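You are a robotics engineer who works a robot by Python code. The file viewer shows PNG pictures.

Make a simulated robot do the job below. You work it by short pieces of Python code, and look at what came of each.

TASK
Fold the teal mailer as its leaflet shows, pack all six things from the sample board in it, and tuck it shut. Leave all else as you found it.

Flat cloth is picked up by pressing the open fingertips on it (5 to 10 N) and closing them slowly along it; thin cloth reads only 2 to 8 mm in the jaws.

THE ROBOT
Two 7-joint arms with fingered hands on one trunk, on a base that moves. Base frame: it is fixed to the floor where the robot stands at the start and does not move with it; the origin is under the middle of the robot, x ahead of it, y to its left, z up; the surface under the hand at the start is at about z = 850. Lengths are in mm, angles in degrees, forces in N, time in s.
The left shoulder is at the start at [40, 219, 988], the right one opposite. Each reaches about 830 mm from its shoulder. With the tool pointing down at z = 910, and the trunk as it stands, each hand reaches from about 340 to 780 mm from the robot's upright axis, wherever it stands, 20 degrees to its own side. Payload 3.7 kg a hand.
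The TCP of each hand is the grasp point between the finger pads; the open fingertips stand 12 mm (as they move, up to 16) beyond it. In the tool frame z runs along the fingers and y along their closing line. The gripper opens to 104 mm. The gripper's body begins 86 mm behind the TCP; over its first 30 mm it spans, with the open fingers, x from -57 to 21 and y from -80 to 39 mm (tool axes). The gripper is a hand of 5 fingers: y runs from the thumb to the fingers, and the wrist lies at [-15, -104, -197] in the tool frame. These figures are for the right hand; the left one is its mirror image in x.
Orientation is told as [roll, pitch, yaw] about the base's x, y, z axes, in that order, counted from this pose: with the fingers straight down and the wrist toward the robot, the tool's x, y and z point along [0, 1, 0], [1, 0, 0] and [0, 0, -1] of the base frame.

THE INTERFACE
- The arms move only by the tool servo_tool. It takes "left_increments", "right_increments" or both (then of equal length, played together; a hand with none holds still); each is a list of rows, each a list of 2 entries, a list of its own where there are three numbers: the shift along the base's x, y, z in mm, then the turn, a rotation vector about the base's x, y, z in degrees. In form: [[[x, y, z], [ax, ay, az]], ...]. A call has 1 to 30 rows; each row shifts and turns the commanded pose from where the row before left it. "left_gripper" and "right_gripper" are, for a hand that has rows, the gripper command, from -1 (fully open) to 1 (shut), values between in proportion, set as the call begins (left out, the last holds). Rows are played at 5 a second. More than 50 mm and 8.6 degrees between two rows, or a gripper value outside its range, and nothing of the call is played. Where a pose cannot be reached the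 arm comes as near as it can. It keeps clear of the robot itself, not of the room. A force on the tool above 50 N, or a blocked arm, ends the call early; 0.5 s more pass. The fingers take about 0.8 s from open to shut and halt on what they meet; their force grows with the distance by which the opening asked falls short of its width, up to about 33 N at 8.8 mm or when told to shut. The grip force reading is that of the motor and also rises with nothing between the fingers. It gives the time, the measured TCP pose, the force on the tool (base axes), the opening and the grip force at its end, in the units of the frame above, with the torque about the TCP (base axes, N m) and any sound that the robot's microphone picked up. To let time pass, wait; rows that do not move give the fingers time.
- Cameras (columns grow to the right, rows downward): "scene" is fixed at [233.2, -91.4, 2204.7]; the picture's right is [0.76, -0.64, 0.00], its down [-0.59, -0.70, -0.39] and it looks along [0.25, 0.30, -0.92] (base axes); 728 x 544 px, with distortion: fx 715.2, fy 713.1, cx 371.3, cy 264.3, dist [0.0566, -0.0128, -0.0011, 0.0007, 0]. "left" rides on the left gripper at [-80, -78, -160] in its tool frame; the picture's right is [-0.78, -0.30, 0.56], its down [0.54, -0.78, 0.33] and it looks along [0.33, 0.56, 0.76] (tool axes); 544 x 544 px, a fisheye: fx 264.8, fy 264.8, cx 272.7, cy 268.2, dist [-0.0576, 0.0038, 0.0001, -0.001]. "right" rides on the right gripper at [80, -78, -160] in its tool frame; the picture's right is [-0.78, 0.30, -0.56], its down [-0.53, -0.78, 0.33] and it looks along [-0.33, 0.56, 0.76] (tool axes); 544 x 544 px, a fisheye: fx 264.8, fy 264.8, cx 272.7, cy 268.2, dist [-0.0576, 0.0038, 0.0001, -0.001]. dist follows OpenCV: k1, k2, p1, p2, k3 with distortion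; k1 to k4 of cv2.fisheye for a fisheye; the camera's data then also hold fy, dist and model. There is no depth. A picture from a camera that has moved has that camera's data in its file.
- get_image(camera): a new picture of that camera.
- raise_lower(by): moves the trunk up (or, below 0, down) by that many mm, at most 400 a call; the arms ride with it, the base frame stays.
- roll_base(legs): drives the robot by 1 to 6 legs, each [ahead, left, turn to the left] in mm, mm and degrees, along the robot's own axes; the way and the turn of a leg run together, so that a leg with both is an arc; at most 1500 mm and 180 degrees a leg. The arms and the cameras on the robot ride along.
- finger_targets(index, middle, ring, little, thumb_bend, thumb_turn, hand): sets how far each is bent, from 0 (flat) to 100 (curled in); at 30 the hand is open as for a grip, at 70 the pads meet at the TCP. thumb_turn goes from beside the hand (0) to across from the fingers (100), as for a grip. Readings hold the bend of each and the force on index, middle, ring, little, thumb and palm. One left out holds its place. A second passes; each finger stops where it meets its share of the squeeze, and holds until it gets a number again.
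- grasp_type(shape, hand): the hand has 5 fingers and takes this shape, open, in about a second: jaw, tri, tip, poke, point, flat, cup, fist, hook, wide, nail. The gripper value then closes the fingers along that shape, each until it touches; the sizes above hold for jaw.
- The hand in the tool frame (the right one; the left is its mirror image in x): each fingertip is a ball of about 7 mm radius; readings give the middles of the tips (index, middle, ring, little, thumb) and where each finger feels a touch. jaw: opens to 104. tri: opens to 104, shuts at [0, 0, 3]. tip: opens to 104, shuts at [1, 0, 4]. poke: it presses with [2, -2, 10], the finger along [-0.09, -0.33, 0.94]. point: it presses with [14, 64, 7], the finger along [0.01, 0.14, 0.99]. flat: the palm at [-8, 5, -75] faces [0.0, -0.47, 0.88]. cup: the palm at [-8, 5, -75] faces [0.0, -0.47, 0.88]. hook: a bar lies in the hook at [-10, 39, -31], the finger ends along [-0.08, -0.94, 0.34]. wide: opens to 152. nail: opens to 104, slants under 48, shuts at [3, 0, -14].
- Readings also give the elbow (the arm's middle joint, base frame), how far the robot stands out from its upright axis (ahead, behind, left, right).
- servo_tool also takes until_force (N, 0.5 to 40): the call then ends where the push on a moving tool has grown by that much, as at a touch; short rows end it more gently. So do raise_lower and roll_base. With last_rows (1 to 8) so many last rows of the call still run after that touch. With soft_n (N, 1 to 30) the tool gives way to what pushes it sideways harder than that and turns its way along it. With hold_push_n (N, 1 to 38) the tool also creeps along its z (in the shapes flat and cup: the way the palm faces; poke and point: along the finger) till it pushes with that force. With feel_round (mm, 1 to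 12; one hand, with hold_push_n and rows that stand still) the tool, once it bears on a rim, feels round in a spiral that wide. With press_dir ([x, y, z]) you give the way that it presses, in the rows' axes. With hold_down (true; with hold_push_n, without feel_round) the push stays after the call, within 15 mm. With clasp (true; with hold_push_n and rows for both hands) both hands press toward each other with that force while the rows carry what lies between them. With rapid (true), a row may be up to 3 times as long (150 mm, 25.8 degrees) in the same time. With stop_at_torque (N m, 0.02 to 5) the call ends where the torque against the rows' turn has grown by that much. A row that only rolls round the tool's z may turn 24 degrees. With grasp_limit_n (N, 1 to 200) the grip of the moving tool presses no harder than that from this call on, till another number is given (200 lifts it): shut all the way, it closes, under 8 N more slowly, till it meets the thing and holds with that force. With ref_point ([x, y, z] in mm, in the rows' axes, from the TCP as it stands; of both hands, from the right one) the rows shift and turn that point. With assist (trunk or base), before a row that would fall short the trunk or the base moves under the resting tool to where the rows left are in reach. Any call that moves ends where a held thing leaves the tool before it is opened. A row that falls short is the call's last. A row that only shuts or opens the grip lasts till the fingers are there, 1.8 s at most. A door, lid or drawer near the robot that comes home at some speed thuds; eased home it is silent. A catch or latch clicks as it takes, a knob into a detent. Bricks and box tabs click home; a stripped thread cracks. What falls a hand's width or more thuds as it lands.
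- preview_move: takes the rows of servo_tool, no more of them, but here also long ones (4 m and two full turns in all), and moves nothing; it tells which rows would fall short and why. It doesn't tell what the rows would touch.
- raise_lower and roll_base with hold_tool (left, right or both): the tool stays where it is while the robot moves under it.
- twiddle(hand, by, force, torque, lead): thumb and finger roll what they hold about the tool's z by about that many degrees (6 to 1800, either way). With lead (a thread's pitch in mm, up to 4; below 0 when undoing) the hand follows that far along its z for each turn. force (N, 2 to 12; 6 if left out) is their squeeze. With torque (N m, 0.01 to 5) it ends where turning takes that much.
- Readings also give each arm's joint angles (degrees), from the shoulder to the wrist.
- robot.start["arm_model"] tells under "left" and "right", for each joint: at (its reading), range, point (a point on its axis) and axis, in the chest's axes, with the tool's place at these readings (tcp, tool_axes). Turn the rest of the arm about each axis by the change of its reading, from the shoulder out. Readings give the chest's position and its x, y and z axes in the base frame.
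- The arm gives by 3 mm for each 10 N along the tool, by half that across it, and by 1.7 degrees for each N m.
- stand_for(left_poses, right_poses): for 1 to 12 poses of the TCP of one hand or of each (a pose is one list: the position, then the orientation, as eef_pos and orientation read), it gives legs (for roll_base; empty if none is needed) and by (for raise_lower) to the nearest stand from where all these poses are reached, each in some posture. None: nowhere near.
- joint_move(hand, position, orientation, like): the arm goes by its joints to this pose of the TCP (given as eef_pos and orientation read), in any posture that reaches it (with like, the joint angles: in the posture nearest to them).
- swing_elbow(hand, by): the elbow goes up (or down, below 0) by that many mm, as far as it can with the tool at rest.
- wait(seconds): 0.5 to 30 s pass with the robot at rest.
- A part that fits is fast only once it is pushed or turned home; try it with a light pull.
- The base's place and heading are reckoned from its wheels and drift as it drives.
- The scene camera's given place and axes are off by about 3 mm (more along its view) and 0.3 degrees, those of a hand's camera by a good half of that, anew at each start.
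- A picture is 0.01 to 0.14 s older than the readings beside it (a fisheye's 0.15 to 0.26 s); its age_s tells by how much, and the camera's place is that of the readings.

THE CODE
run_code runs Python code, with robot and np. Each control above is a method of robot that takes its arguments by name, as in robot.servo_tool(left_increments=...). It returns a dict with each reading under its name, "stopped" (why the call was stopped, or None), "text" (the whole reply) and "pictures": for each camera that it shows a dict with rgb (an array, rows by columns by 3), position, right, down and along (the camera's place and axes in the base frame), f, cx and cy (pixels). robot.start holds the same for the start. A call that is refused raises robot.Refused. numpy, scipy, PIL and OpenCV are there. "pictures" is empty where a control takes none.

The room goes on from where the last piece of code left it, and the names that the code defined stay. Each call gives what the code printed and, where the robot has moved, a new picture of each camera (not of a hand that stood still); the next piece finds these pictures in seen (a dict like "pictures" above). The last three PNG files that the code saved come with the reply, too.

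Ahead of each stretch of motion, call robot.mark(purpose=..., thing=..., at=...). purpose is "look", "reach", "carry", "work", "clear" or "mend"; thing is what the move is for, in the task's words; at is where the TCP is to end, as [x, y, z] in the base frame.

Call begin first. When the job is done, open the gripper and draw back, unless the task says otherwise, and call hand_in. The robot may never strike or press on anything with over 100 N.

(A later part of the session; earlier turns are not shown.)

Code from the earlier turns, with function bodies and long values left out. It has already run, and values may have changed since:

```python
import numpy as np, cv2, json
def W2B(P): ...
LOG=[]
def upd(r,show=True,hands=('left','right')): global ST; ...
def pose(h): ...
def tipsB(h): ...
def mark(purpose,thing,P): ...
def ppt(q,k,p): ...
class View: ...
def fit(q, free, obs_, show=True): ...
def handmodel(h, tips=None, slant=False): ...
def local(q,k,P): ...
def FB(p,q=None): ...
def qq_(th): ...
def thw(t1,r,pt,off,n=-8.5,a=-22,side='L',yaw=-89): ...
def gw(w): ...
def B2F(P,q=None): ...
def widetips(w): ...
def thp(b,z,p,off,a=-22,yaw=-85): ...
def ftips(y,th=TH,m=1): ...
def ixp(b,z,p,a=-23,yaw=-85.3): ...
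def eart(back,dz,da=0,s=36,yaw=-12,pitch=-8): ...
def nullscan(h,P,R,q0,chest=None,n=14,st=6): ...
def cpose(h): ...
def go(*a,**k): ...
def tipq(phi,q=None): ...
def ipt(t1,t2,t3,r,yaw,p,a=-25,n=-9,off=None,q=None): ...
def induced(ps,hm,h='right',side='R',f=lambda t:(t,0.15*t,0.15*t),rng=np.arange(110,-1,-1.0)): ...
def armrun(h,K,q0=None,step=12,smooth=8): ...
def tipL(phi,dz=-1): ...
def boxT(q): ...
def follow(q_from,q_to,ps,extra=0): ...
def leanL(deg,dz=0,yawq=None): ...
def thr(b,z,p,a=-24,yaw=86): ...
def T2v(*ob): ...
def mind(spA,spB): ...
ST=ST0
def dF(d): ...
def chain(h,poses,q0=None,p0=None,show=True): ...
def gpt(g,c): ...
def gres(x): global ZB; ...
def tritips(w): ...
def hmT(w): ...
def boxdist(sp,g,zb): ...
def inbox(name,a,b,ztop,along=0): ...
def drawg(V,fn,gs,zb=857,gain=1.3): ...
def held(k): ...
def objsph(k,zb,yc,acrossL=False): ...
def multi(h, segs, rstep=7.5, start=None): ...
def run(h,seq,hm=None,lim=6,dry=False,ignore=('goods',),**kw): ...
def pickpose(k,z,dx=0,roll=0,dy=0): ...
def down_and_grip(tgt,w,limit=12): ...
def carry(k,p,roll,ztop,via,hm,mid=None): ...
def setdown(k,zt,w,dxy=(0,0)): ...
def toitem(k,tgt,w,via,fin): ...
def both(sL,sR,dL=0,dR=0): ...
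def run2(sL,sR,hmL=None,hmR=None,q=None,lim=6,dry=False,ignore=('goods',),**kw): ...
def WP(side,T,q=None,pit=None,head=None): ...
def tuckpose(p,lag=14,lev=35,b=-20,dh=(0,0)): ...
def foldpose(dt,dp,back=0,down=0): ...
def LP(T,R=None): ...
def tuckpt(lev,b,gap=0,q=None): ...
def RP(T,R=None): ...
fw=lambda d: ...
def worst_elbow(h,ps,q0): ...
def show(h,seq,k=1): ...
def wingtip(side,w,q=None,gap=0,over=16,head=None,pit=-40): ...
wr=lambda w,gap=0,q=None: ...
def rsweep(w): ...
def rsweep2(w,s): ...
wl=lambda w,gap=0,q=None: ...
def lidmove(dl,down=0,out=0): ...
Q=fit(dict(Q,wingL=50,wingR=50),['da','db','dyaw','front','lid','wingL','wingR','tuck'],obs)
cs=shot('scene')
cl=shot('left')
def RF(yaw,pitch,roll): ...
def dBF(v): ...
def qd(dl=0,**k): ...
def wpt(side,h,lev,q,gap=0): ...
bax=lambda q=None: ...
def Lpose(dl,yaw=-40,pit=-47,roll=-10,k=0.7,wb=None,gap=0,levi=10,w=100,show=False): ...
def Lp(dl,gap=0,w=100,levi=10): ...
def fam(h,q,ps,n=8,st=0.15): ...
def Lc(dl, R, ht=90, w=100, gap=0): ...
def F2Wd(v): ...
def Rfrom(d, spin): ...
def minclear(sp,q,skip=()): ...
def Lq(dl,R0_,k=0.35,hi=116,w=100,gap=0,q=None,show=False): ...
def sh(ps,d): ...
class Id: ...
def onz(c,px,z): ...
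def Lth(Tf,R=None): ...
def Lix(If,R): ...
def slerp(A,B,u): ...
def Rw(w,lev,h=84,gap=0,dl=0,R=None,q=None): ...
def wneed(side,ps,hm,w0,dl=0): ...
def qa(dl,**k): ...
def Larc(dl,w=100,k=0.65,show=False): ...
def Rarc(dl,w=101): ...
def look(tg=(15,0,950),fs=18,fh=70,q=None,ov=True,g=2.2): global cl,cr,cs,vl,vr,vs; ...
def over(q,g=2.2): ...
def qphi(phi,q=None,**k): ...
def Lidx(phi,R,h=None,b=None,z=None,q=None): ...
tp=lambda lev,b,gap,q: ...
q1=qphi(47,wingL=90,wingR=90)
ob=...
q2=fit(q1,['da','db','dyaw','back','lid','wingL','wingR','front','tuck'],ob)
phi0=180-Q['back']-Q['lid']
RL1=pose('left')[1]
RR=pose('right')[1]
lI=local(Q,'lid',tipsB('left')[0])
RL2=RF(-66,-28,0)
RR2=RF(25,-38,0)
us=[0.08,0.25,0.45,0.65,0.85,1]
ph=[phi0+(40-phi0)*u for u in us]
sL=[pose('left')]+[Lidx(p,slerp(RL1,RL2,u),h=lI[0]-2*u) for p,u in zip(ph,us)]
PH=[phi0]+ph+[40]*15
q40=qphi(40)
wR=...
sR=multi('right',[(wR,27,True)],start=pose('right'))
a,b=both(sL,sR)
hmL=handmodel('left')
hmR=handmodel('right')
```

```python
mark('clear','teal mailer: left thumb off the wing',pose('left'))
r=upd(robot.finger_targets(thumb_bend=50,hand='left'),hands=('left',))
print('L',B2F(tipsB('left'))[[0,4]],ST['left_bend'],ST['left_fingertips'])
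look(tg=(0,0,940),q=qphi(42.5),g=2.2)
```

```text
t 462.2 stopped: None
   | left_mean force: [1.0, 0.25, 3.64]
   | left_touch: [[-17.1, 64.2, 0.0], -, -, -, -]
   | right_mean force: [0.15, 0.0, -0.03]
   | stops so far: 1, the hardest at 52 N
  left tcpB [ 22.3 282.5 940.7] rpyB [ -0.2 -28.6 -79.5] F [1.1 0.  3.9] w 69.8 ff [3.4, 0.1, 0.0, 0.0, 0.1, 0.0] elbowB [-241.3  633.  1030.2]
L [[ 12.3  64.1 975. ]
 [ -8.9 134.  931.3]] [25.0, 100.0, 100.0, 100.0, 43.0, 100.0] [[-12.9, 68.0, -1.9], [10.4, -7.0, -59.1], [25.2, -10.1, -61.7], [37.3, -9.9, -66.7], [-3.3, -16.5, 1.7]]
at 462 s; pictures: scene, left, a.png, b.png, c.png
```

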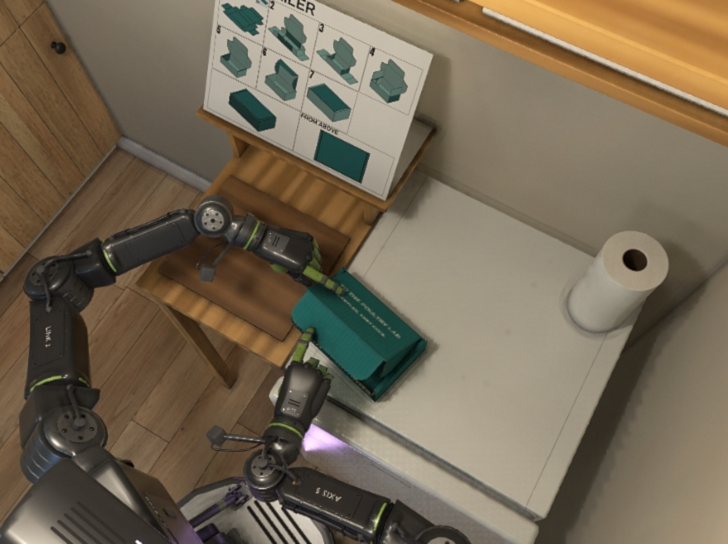

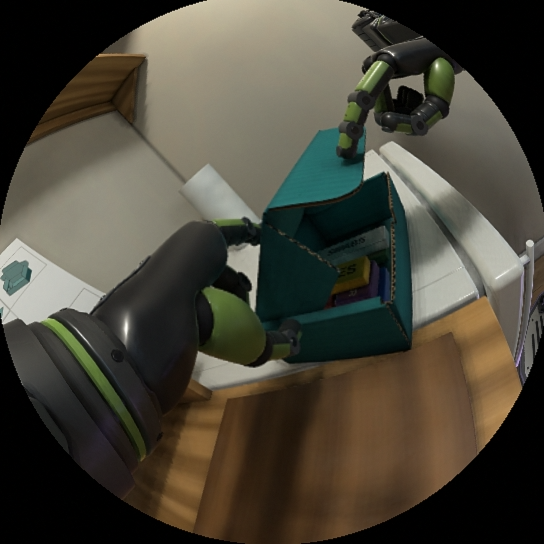

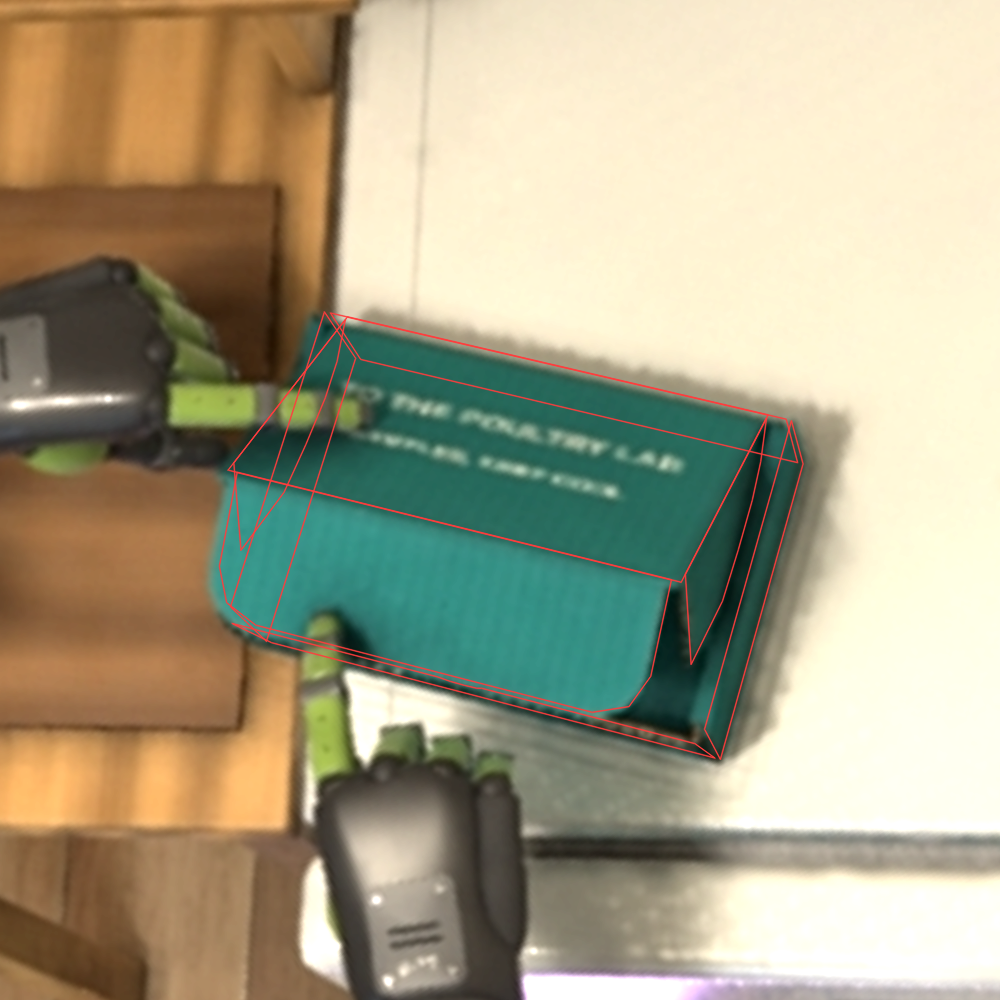

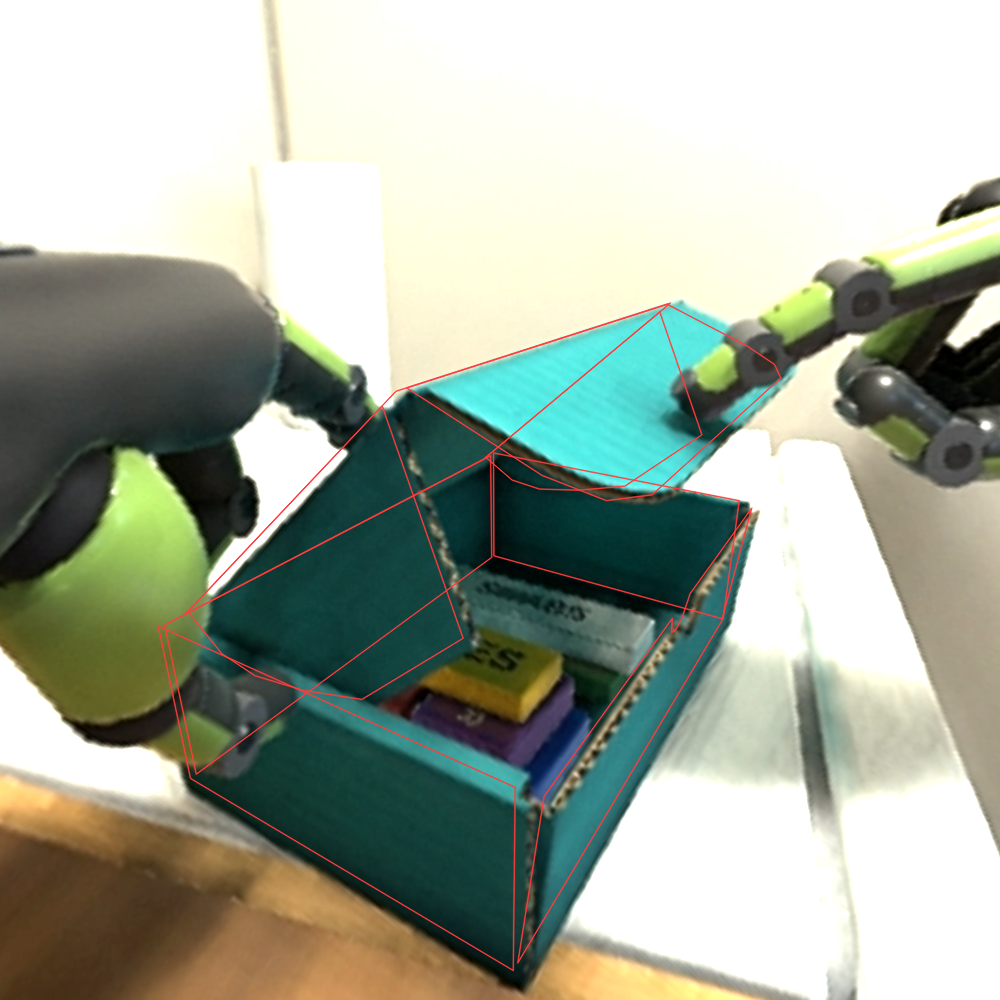

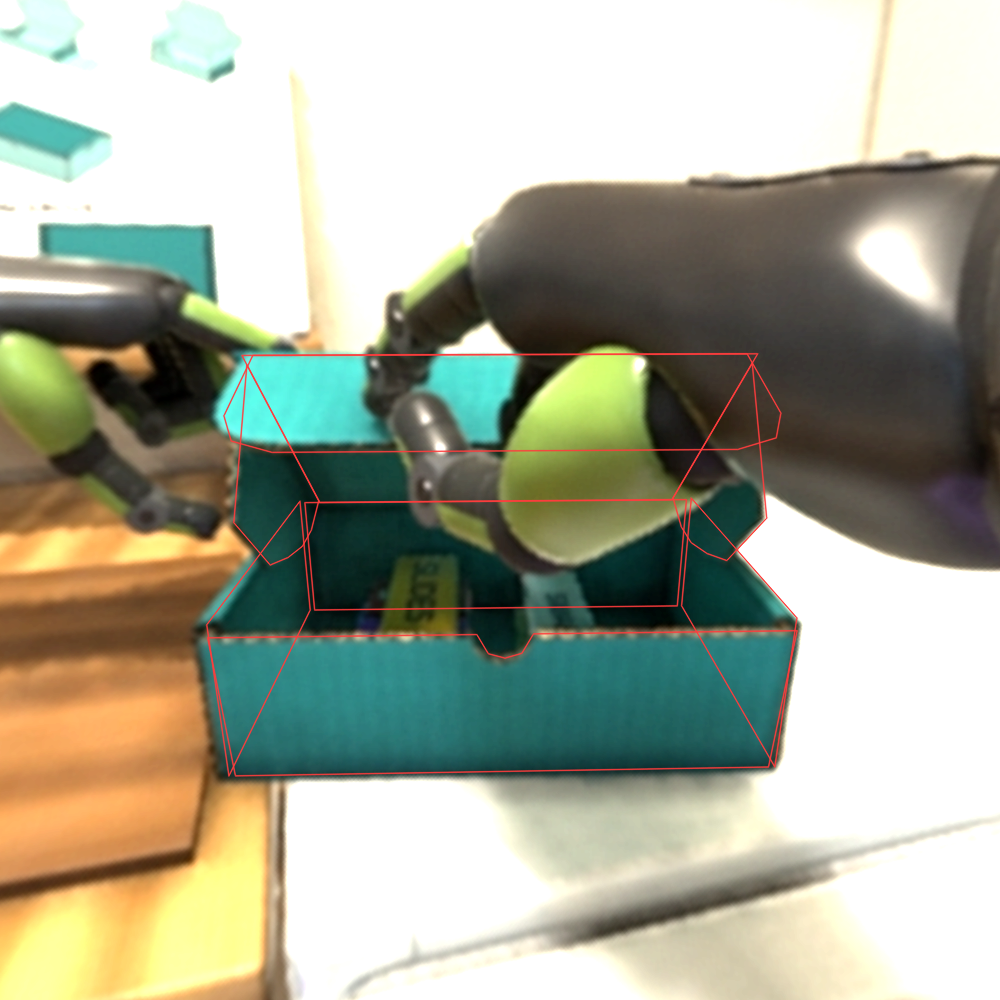

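```python
q1=qphi(42.5)
ob=[(vl,(413,391),'lid',(268.5,96)),(vl,(683,303),'lid',(268.5,-96)),(vl,(475,640),'wingL',(243.5,152.5)),(vl,(548,810),'front',(-133.3,104)),(vl,(758,513),'front',(-133.3,-104)),(vl,(527,803),'sideL',(-69,172)),(vl,(525,982),'floor',(-69,106.5)),(vl,(188,788),'floor',(69,106.5)),(vl,(632,497),'tuck',(328,72)),
(vr,(236,354),'lid',(268.5,96)),(vr,(204,636),'front',(-133.3,104)),(vr,(796,629),'front',(-133.3,-104)),(vr,(478,634),'front',(-133.3,10)),(vr,(532,633),'front',(-133.3,-10)),(vr,(223,777),'floor',(-69,106.5)),(vr,(777,767),'floor',(-69,-106.5)),(vr,(230,520),'wingL',(243.5,152.5)),(vr,(262,443),'tuck',(328,72)),
(vs,(221,477),'lid',(268.5,96)),(vs,(680,588),'lid',(268.5,-96))]
q2=fit(q1,['da','db','dyaw','back','lid','wingL','front','tuck'],ob)
Q.update(q2); Q0=dict(Q); phi0=180-Q['back']-Q['lid']
TT=np.array(ST['left_fingertips'][4],float); TI=np.array(ST['left_fingertips'][0],float); PT=np.array(ST['right_fingertips'][0],float)
RL2=pose('left')[1]; RR2=pose('right')[1]; lI=local(Q,'lid',tipsB('left')[0]); print(phi0,lI,local(Q,'tuck',tipsB('right')[0]))
steps=[(phi0-0.7,66),(phi0-2,71),(phi0-3.5,77),(phi0-5.2,83),(phi0-7,89),(phi0-8.7,94.5),(phi0-10.3,99),(phi0-11.7,102),(30,103.5)]
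sL=[pose('left')]+[Lidx(p,RL2) for p,t in steps]; sR=[pose('right')]+[RP(tp(42,40,0,qphi(p,tuck=t)),RR2) for p,t in steps]
for (p,t),ps in zip(steps,sR[1:]): print(round(p,1),t,'R',B2F(W2B(ps[0]+RR2@PT)),'tip',B2F(ppt(qphi(p,tuck=t),'tuck',(328,0))))
print('wall top',B2F(ppt(Q,'front',(-133.3,40,1.5))))
hmL=handmodel('left'); hmR=handmodel('right'); SS=[(phi0,65)]+steps+[steps[-1]]*2
run2(sL+[sL[-1]]*2,sR+[sR[-1]]*2,hmL,hmR,q=lambda i:qphi(SS[i][0],tuck=SS[i][1]),lim=9,ignore=('indextip/lid','indextip/tuck','index/lid'),dry=True)
```

```text
{'da': np.float64(-10.6), 'db': np.float64(165.1), 'dyaw': np.float64(-14.0), 'back': np.float64(89.2), 'lid': np.float64(47.5), 'wingL': np.float64(87.6), 'front': np.float64(86.0), 'tuck': np.float64(67.7)} res [-5.   2.2 -3.   0.9 -1.9 -0.5 -1.6 -2.1 -1.5 -0.6 -1.5 -1.5 -0.8  0.3  0.8 -2.   6.7 -3.8  0.6 -0.5 -1.2  0.3 -1.   0.9 -2.  -0.7 -1.3  0.2 -1.2  1.  -2.
  1.1 -0.1  0.2 -1.7  4.1  0.8 -0.7 -0.6 -0.9]
43.31566931798528 [213.1  63.   -6. ] [319.3  37.1 -15.2]
42.6 66 R [-71.3  40.  998.5] tip [-84.   -0.  983.8]
41.3 71 R [-72.2  40.  991.7] tip [-83.1  -0.  975.7]
39.8 77 R [-72.4  40.  983.8] tip [-81.2  -0.  966.5]
38.1 83 R [-72.   40.  975.7] tip [-78.4  -0.  957.3]
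36.3 89 R [-71.1  40.  967.7] tip [-74.9  -0.  948.6]
34.6 94.5 R [-69.6  40.  960.6] tip [-71.   -0.  941.2]
33.0 99 R [-68.1  40.  954.6] tip [-67.5  -0.  935.2]
31.6 102 R [-67.1  40.  950.1] tip [-65.   -0.  930.7]
30 103.5 R [-67.1  40.  945.6] tip [-63.9  -0.  926.4]
wall top [-72.   40.  915.7]
1 right index/tuck:9
2 right index/tuck:8
3 right index/tuck:8
4 right index/tuck:8
5 right index/tuck:7
6 right index/tuck:7
7 right index/tuck:6
8 right index/tuck:5
9 right index/tuck:5
10 right index/tuck:5
11 right index/tuck:5
11 rows every row is in reach joints {'left': [41, 66, -40, 95, 124, -49, -58], 'right': [82, 10, -110, 120, -4, -80, 102]}
at 462 s; pictures: scene
```

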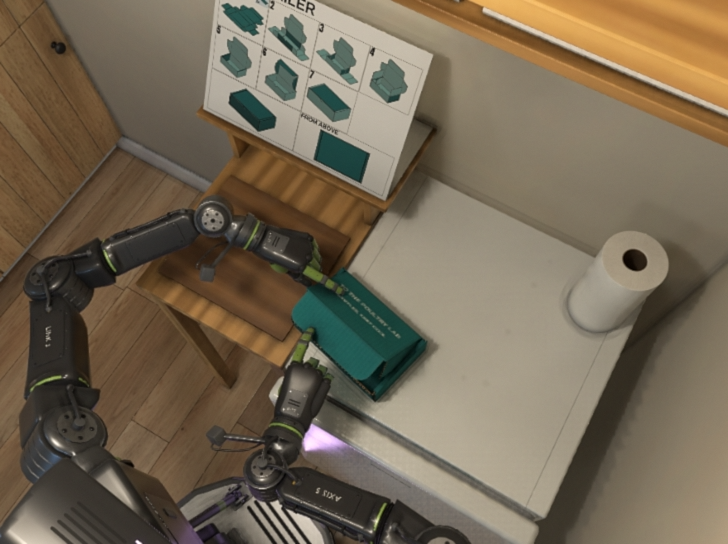

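```python
mark('work','teal mailer: fold the tuck in and lower the lid',sR[-1])
r=run2(sL+[sL[-1]]*2,sR+[sR[-1]]*2,hmL,hmR,q=lambda i:qphi(SS[i][0],tuck=SS[i][1]),lim=0,ignore=('indextip/lid','indextip/tuck','index/lid'))
print('L',B2F(tipsB('left'))[[0,4]],'R',B2F(tipsB('right'))[0],ST['right_fingertips'][0],ST['left_fingertips'][0])
look(tg=(-20,10,925),fs=16,fh=62,q=qphi(30,tuck=103),g=2.2)
```

```text
11 rows every row is in reach joints {'left': [41, 66, -40, 95, 124, -49, -58], 'right': [82, 10, -110, 120, -4, -80, 102]}
t 464.8 stopped: None
   | left_mean force: [1.4, -0.79, 0.94]
   | left_touch: [[-15.7, 63.9, 2.9], -, -, -, -]
   | right_mean force: [-3.29, 0.2, 0.99]
   | right_touch: [[9.8, 68.2, 5.5], -, -, -, -]
   | left joints allow a turn about the tool's z of: [140.0, -30.0]
   | right joints allow a turn about the tool's z of: [60.0, -180.0]
   | stops so far: 1, the hardest at 52 N
  left tcpB [  9.6 285.8 925.9] rpyB [ -0.3 -28.3 -79.6] F [ 1.1 -1.4  0.6] w 86.0 ff [1.8, 0.0, 0.1, 0.0, 0.0, 0.1] elbowB [-247.9  642.6 1026.4]
  right tcpB [-111.6  195.6  908.4] rpyB [ -0.  -38.2  11.7] F [-3.1  1.1  1.3] w 95.9 ff [3.4, 0.0, 0.0, 0.1, 0.1, 0.0] elbowB [-306.1 -145.8 1074.6]
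L [[  3.2  63.8 958.1]
 [-22.1 147.7 907.5]] R [-67.4  38.8 946.7] [13.8, 62.0, 0.1] [-12.3, 66.6, -0.6]
at 465 s; pictures: scene, right, left, a.png, b.png, c.png
```

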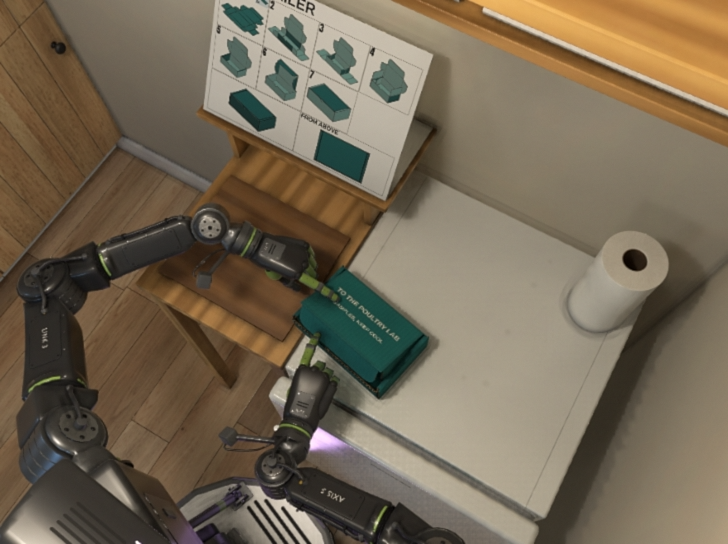

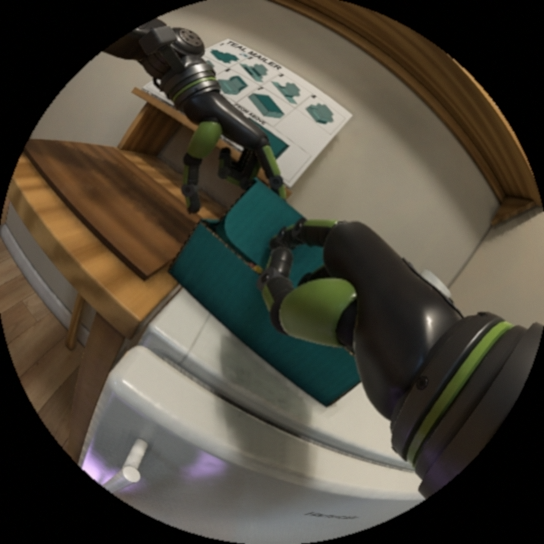

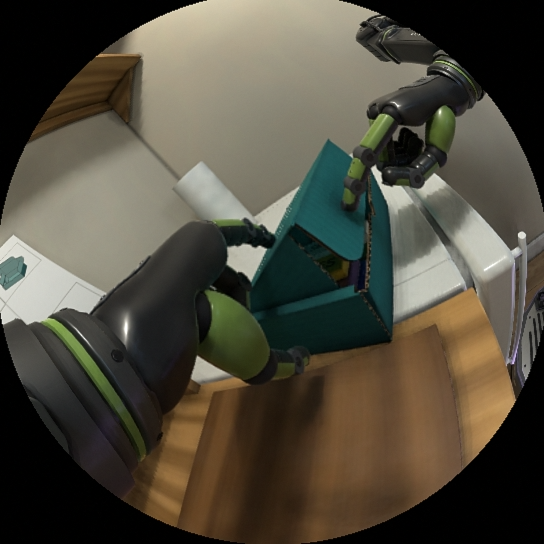

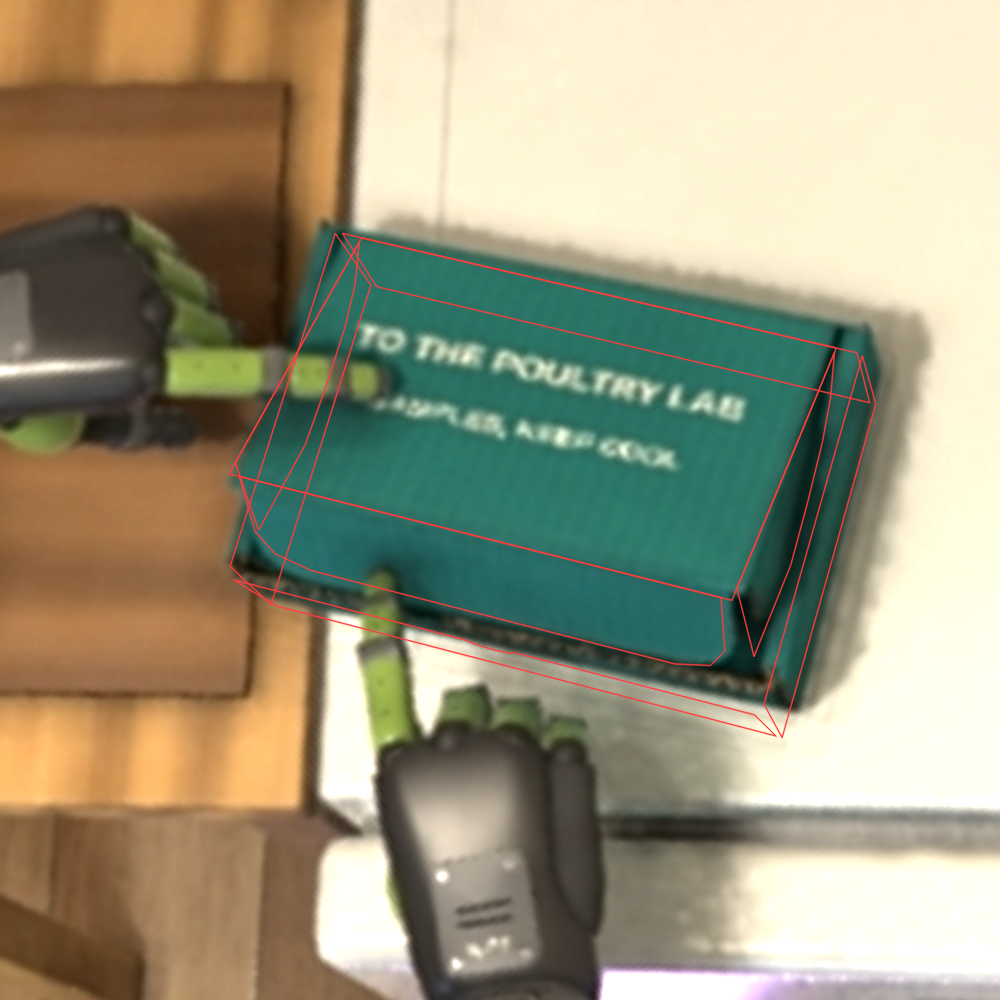

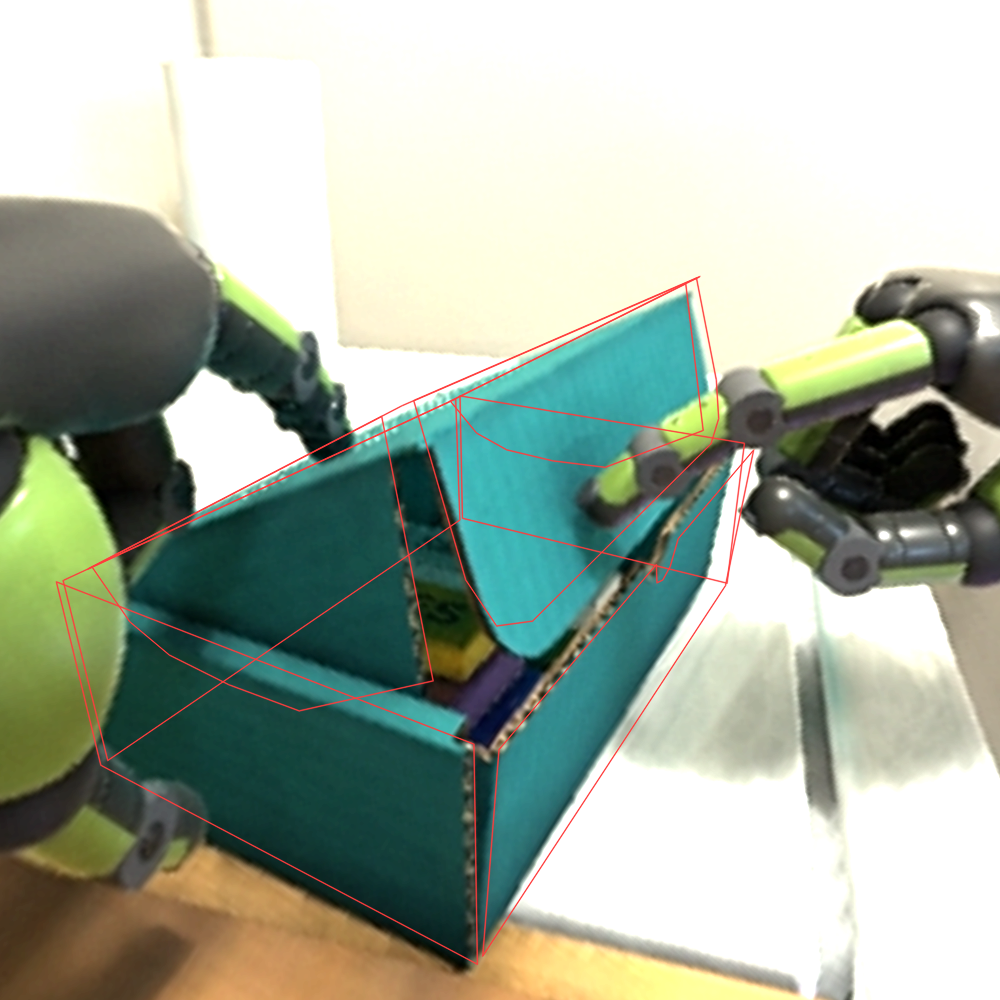

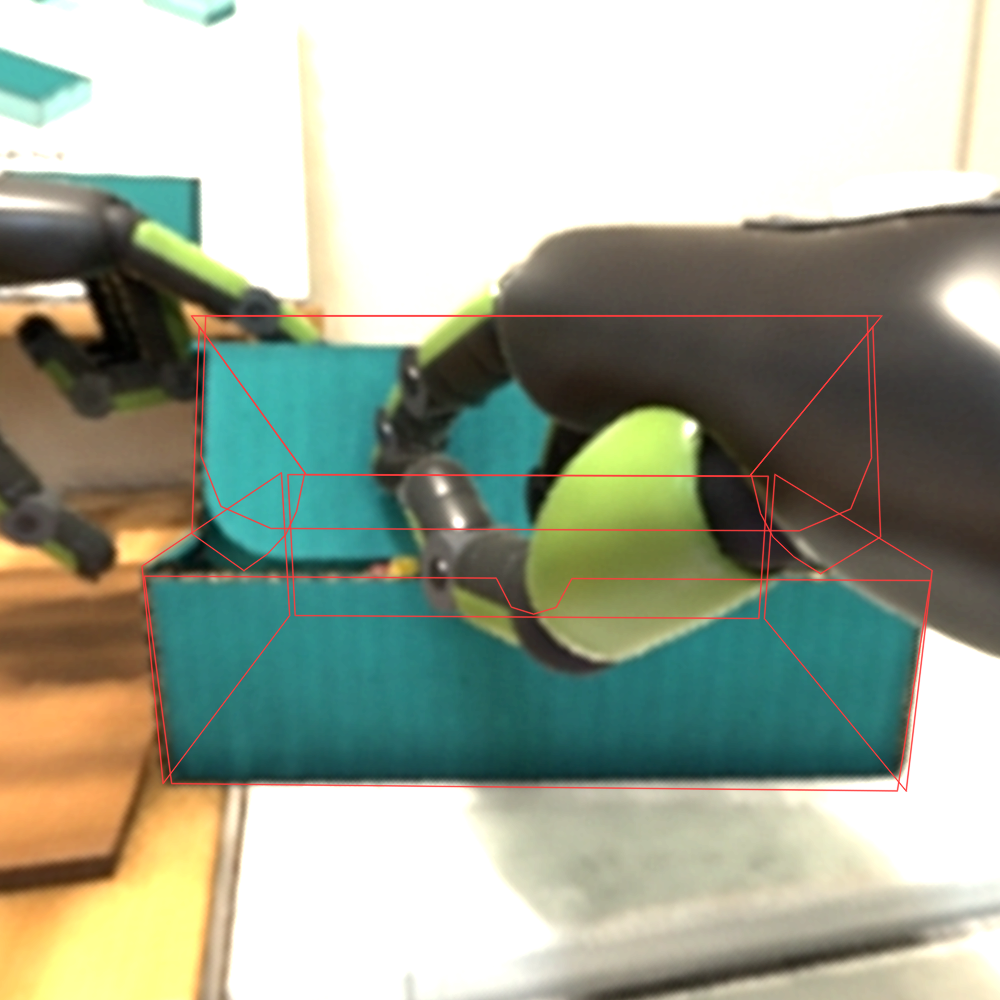

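```python
q1=qphi(27,tuck=100)
ob=[(vl,(413,448),'lid',(268.5,96)),(vl,(692,292),'lid',(268.5,-96)),(vl,(423,678),'wingL',(243.5,152.5)),(vl,(490,757),'front',(-133.3,104)),(vl,(730,455),'front',(-133.3,-104)),(vl,(468,750),'sideL',(-69,172)),(vl,(468,966),'floor',(-69,106.5)),(vl,(535,655),'tuck',(328,72)),(vl,(655,562),'front',(-133.3,-10)),
(vr,(194,346),'lid',(268.5,96)),(vr,(149,573),'front',(-133.3,104)),(vr,(165,777),'floor',(-69,106.5)),(vr,(900,776),'floor',(-69,-106.5)),(vr,(272,560),'tuck',(328,72)),
(vs,(229,487),'lid',(268.5,96)),(vs,(735,598),'lid',(268.5,-96)),(vs,(238,572),'front',(-133.3,104)),(vs,(783,692),'front',(-133.3,-104)),(vs,(345,229),'lid',(133.5,96)),(vs,(835,329),'lid',(133.5,-96))]
q2=fit(q1,['da','db','dyaw','back','lid','wingL','front','tuck'],ob)
print('phi',180-q2['back']-q2['lid'],'tip',B2F(ppt(q2,'tuck',(328,0,-1.5)),q2),'wall',B2F(ppt(q2,'front',(-133.3,40,1.5)),q2))
print('idx',local(q2,'lid',tipsB('left')[0]),'R',local(q2,'tuck',tipsB('right')[0]),B2F(tipsB('right')[0],q2))
T=FB((-66,50,925),q2); v1=View(cl,T,34); v1.img('a.png',None,2.0); v1.img('b.png',q2,2.0,['front','tuck','lid']); v2=View(cs,FB((-66,0,925),q2),11); v2.img('c.png',None,2.0)
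```

```text
{'da': np.float64(-6.1), 'db': np.float64(166.3), 'dyaw': np.float64(-12.6), 'back': np.float64(87.6), 'lid': np.float64(66.4), 'wingL': np.float64(95.7), 'front': np.float64(86.5), 'tuck': np.float64(98.3)} res [-2.3  1.5 -0.1  2.2  5.9  0.4 -2.  -2.2 -0.5 -2.8 -1.7 -1.4  0.2 -1.1 -0.8 -0.6 -3.3 -8.2 -1.1 -1.  -0.7 -0.5 -0.9  0.3 -1.7 -0.7 -0.1 -1.1  1.  -0.9  0.2
 -0.7 -1.  -0.1 -4.8 -1.9  1.8  0.5 -0.3 -1.1]
phi 26.01951295731861 tip [-69.1   0.  918.9] wall [-71.4  40.  915.8]
idx [215.8  61.5  -6.7] R [302.   38.3 -11.3] [-70.6  38.3 946.7]
at 465 s; pictures: a.png, b.png, c.png
```

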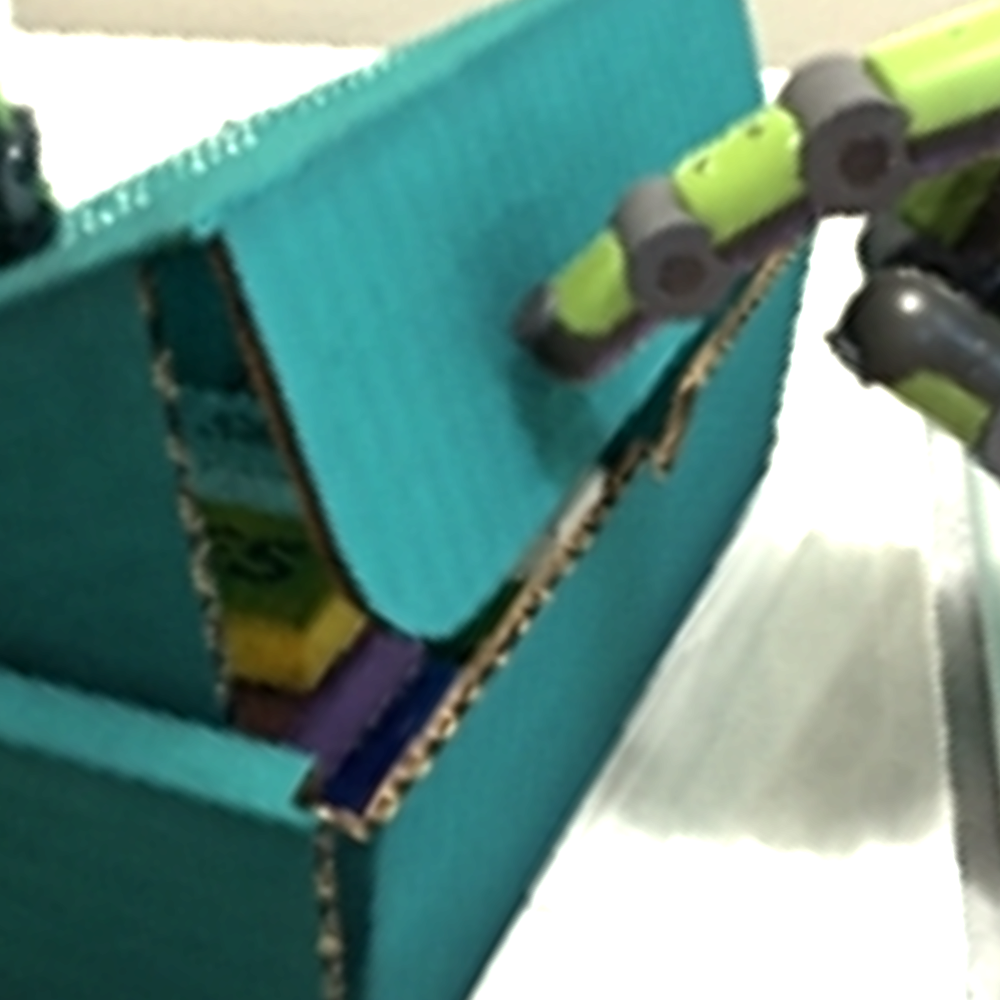

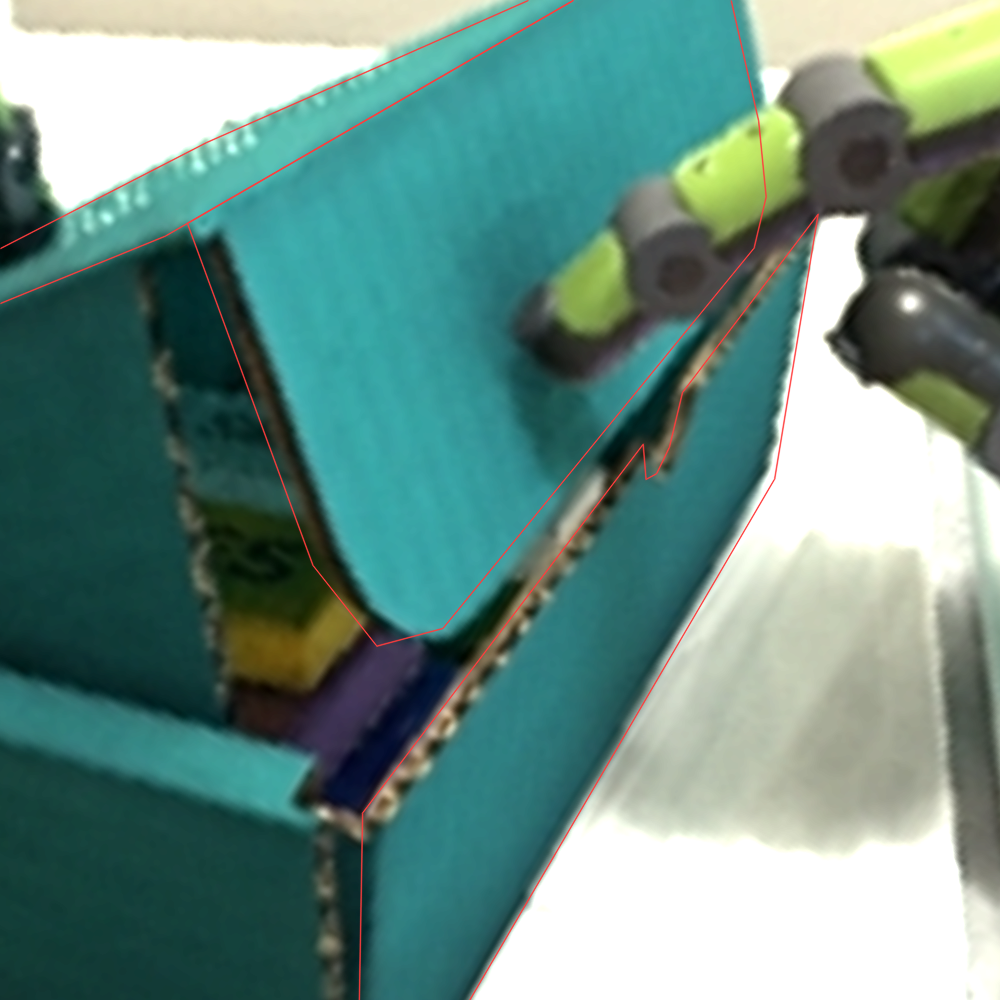

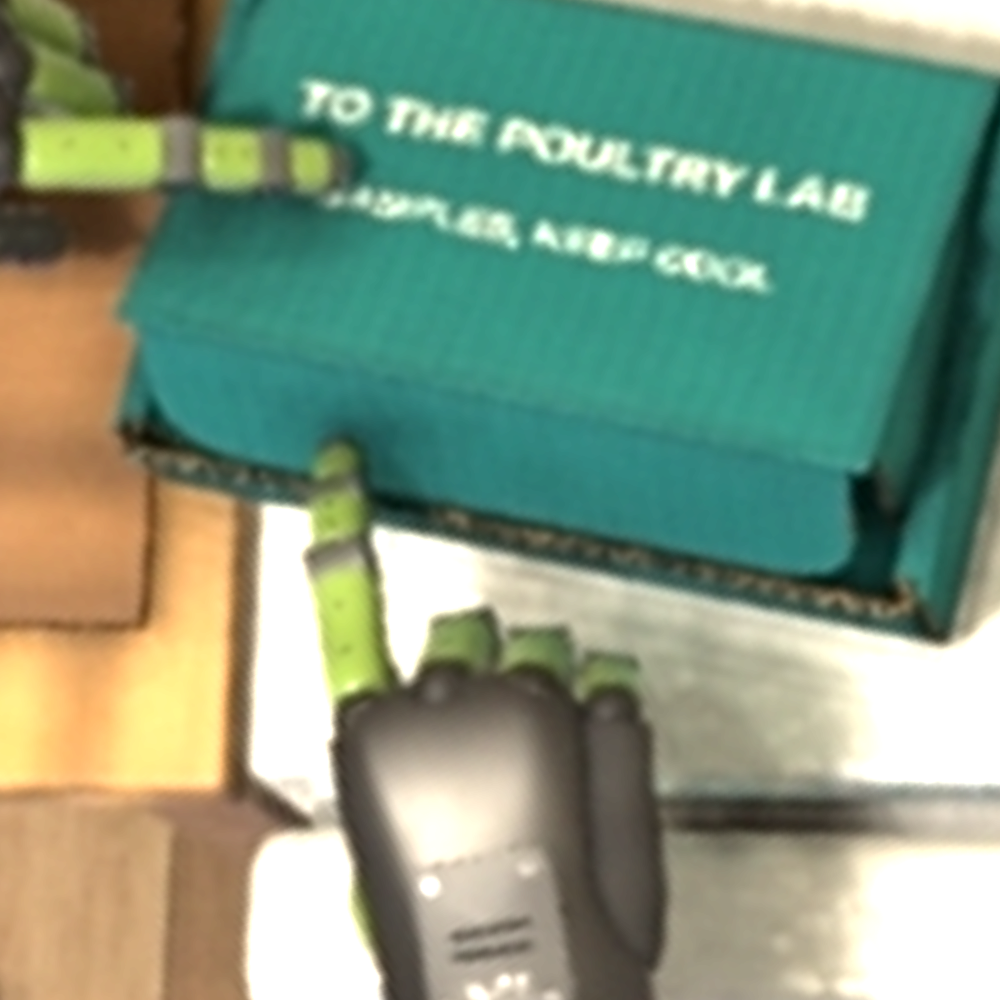

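```python
Q.update(q2); Q['wingL']=88; Q0=dict(Q); phi0=180-Q['back']-Q['lid']
TI=np.array(ST['left_fingertips'][0],float); PT=np.array(ST['right_fingertips'][0],float)
RL2=pose('left')[1]; RR2=pose('right')[1]; lI=local(Q,'lid',tipsB('left')[0]); r0=B2F(tipsB('right')[0])
us=[0.1,0.28,0.48,0.68,0.86,1]
sL=[pose('left')]+[Lidx(phi0-8.5*u,RL2) for u in us]; sR=[pose('right')]+[RP(FB(r0+np.array([-1.0*u*u,0,-15.5*u])),RR2) for u in us]
hmL=handmodel('left'); hmR=handmodel('right'); PH=[phi0]+[phi0-8.5*u for u in us]+[phi0-8.5]*2
mark('work','teal mailer: tuck into the box',sR[-1])
r=run2(sL+[sL[-1]]*2,sR+[sR[-1]]*2,hmL,hmR,q=lambda i:qphi(PH[i],tuck=100),lim=6,ignore=('indextip/lid','tuck','index/lid'))
print('L',B2F(tipsB('left'))[[0,4]],'R',B2F(tipsB('right'))[0],ST['right_fingertips'][0],ST['left_fingertips'][0])
look(tg=(-20,10,915),fs=14,fh=55,ov=False,g=2.0)
```

```text
8 rows every row is in reach joints {'left': [39, 66, -39, 96, 124, -48, -59], 'right': [80, 10, -111, 119, -7, -79, 102]}
t 466.8 stopped: None
   | left_mean force: [2.55, 0.77, 2.89]
   | left_touch: [[-14.4, 64.0, 2.5], -, -, -, -]
   | right_mean force: [-3.86, -1.11, 0.26]
   | right_touch: [[11.8, 68.6, 4.4], -, -, -, -]
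   | left joints allow a turn about the tool's z of: [140.0, -20.0]
   | right joints allow a turn about the tool's z of: [70.0, -180.0]
   | stops so far: 1, the hardest at 52 N
  left tcpB [  4.6 286.2 916.1] rpyB [ -0.2 -28.6 -79.3] F [2.5 0.3 4.2] w 86.8 ff [4.3, 0.0, 0.0, 0.0, 0.0, 0.0] elbowB [-251.2  643.9 1023.3]
  right tcpB [-111.8  195.1  891.2] rpyB [ -0.1 -38.   11.6] F [-4.1 -0.7 -0.5] w 0.0 ff [4.1, 0.0, 0.1, 0.0, 0.0, 0.0] elbowB [-310.3 -144.  1062.7]
L [[ -3.8  60.4 950.1]
 [-27.6 145.2 897.5]] R [-70.4  37.7 929.3] [13.8, 62.0, 0.1] [-12.3, 67.9, -1.7]
at 467 s; pictures: scene, right, left, a.png, b.png, c.png
```

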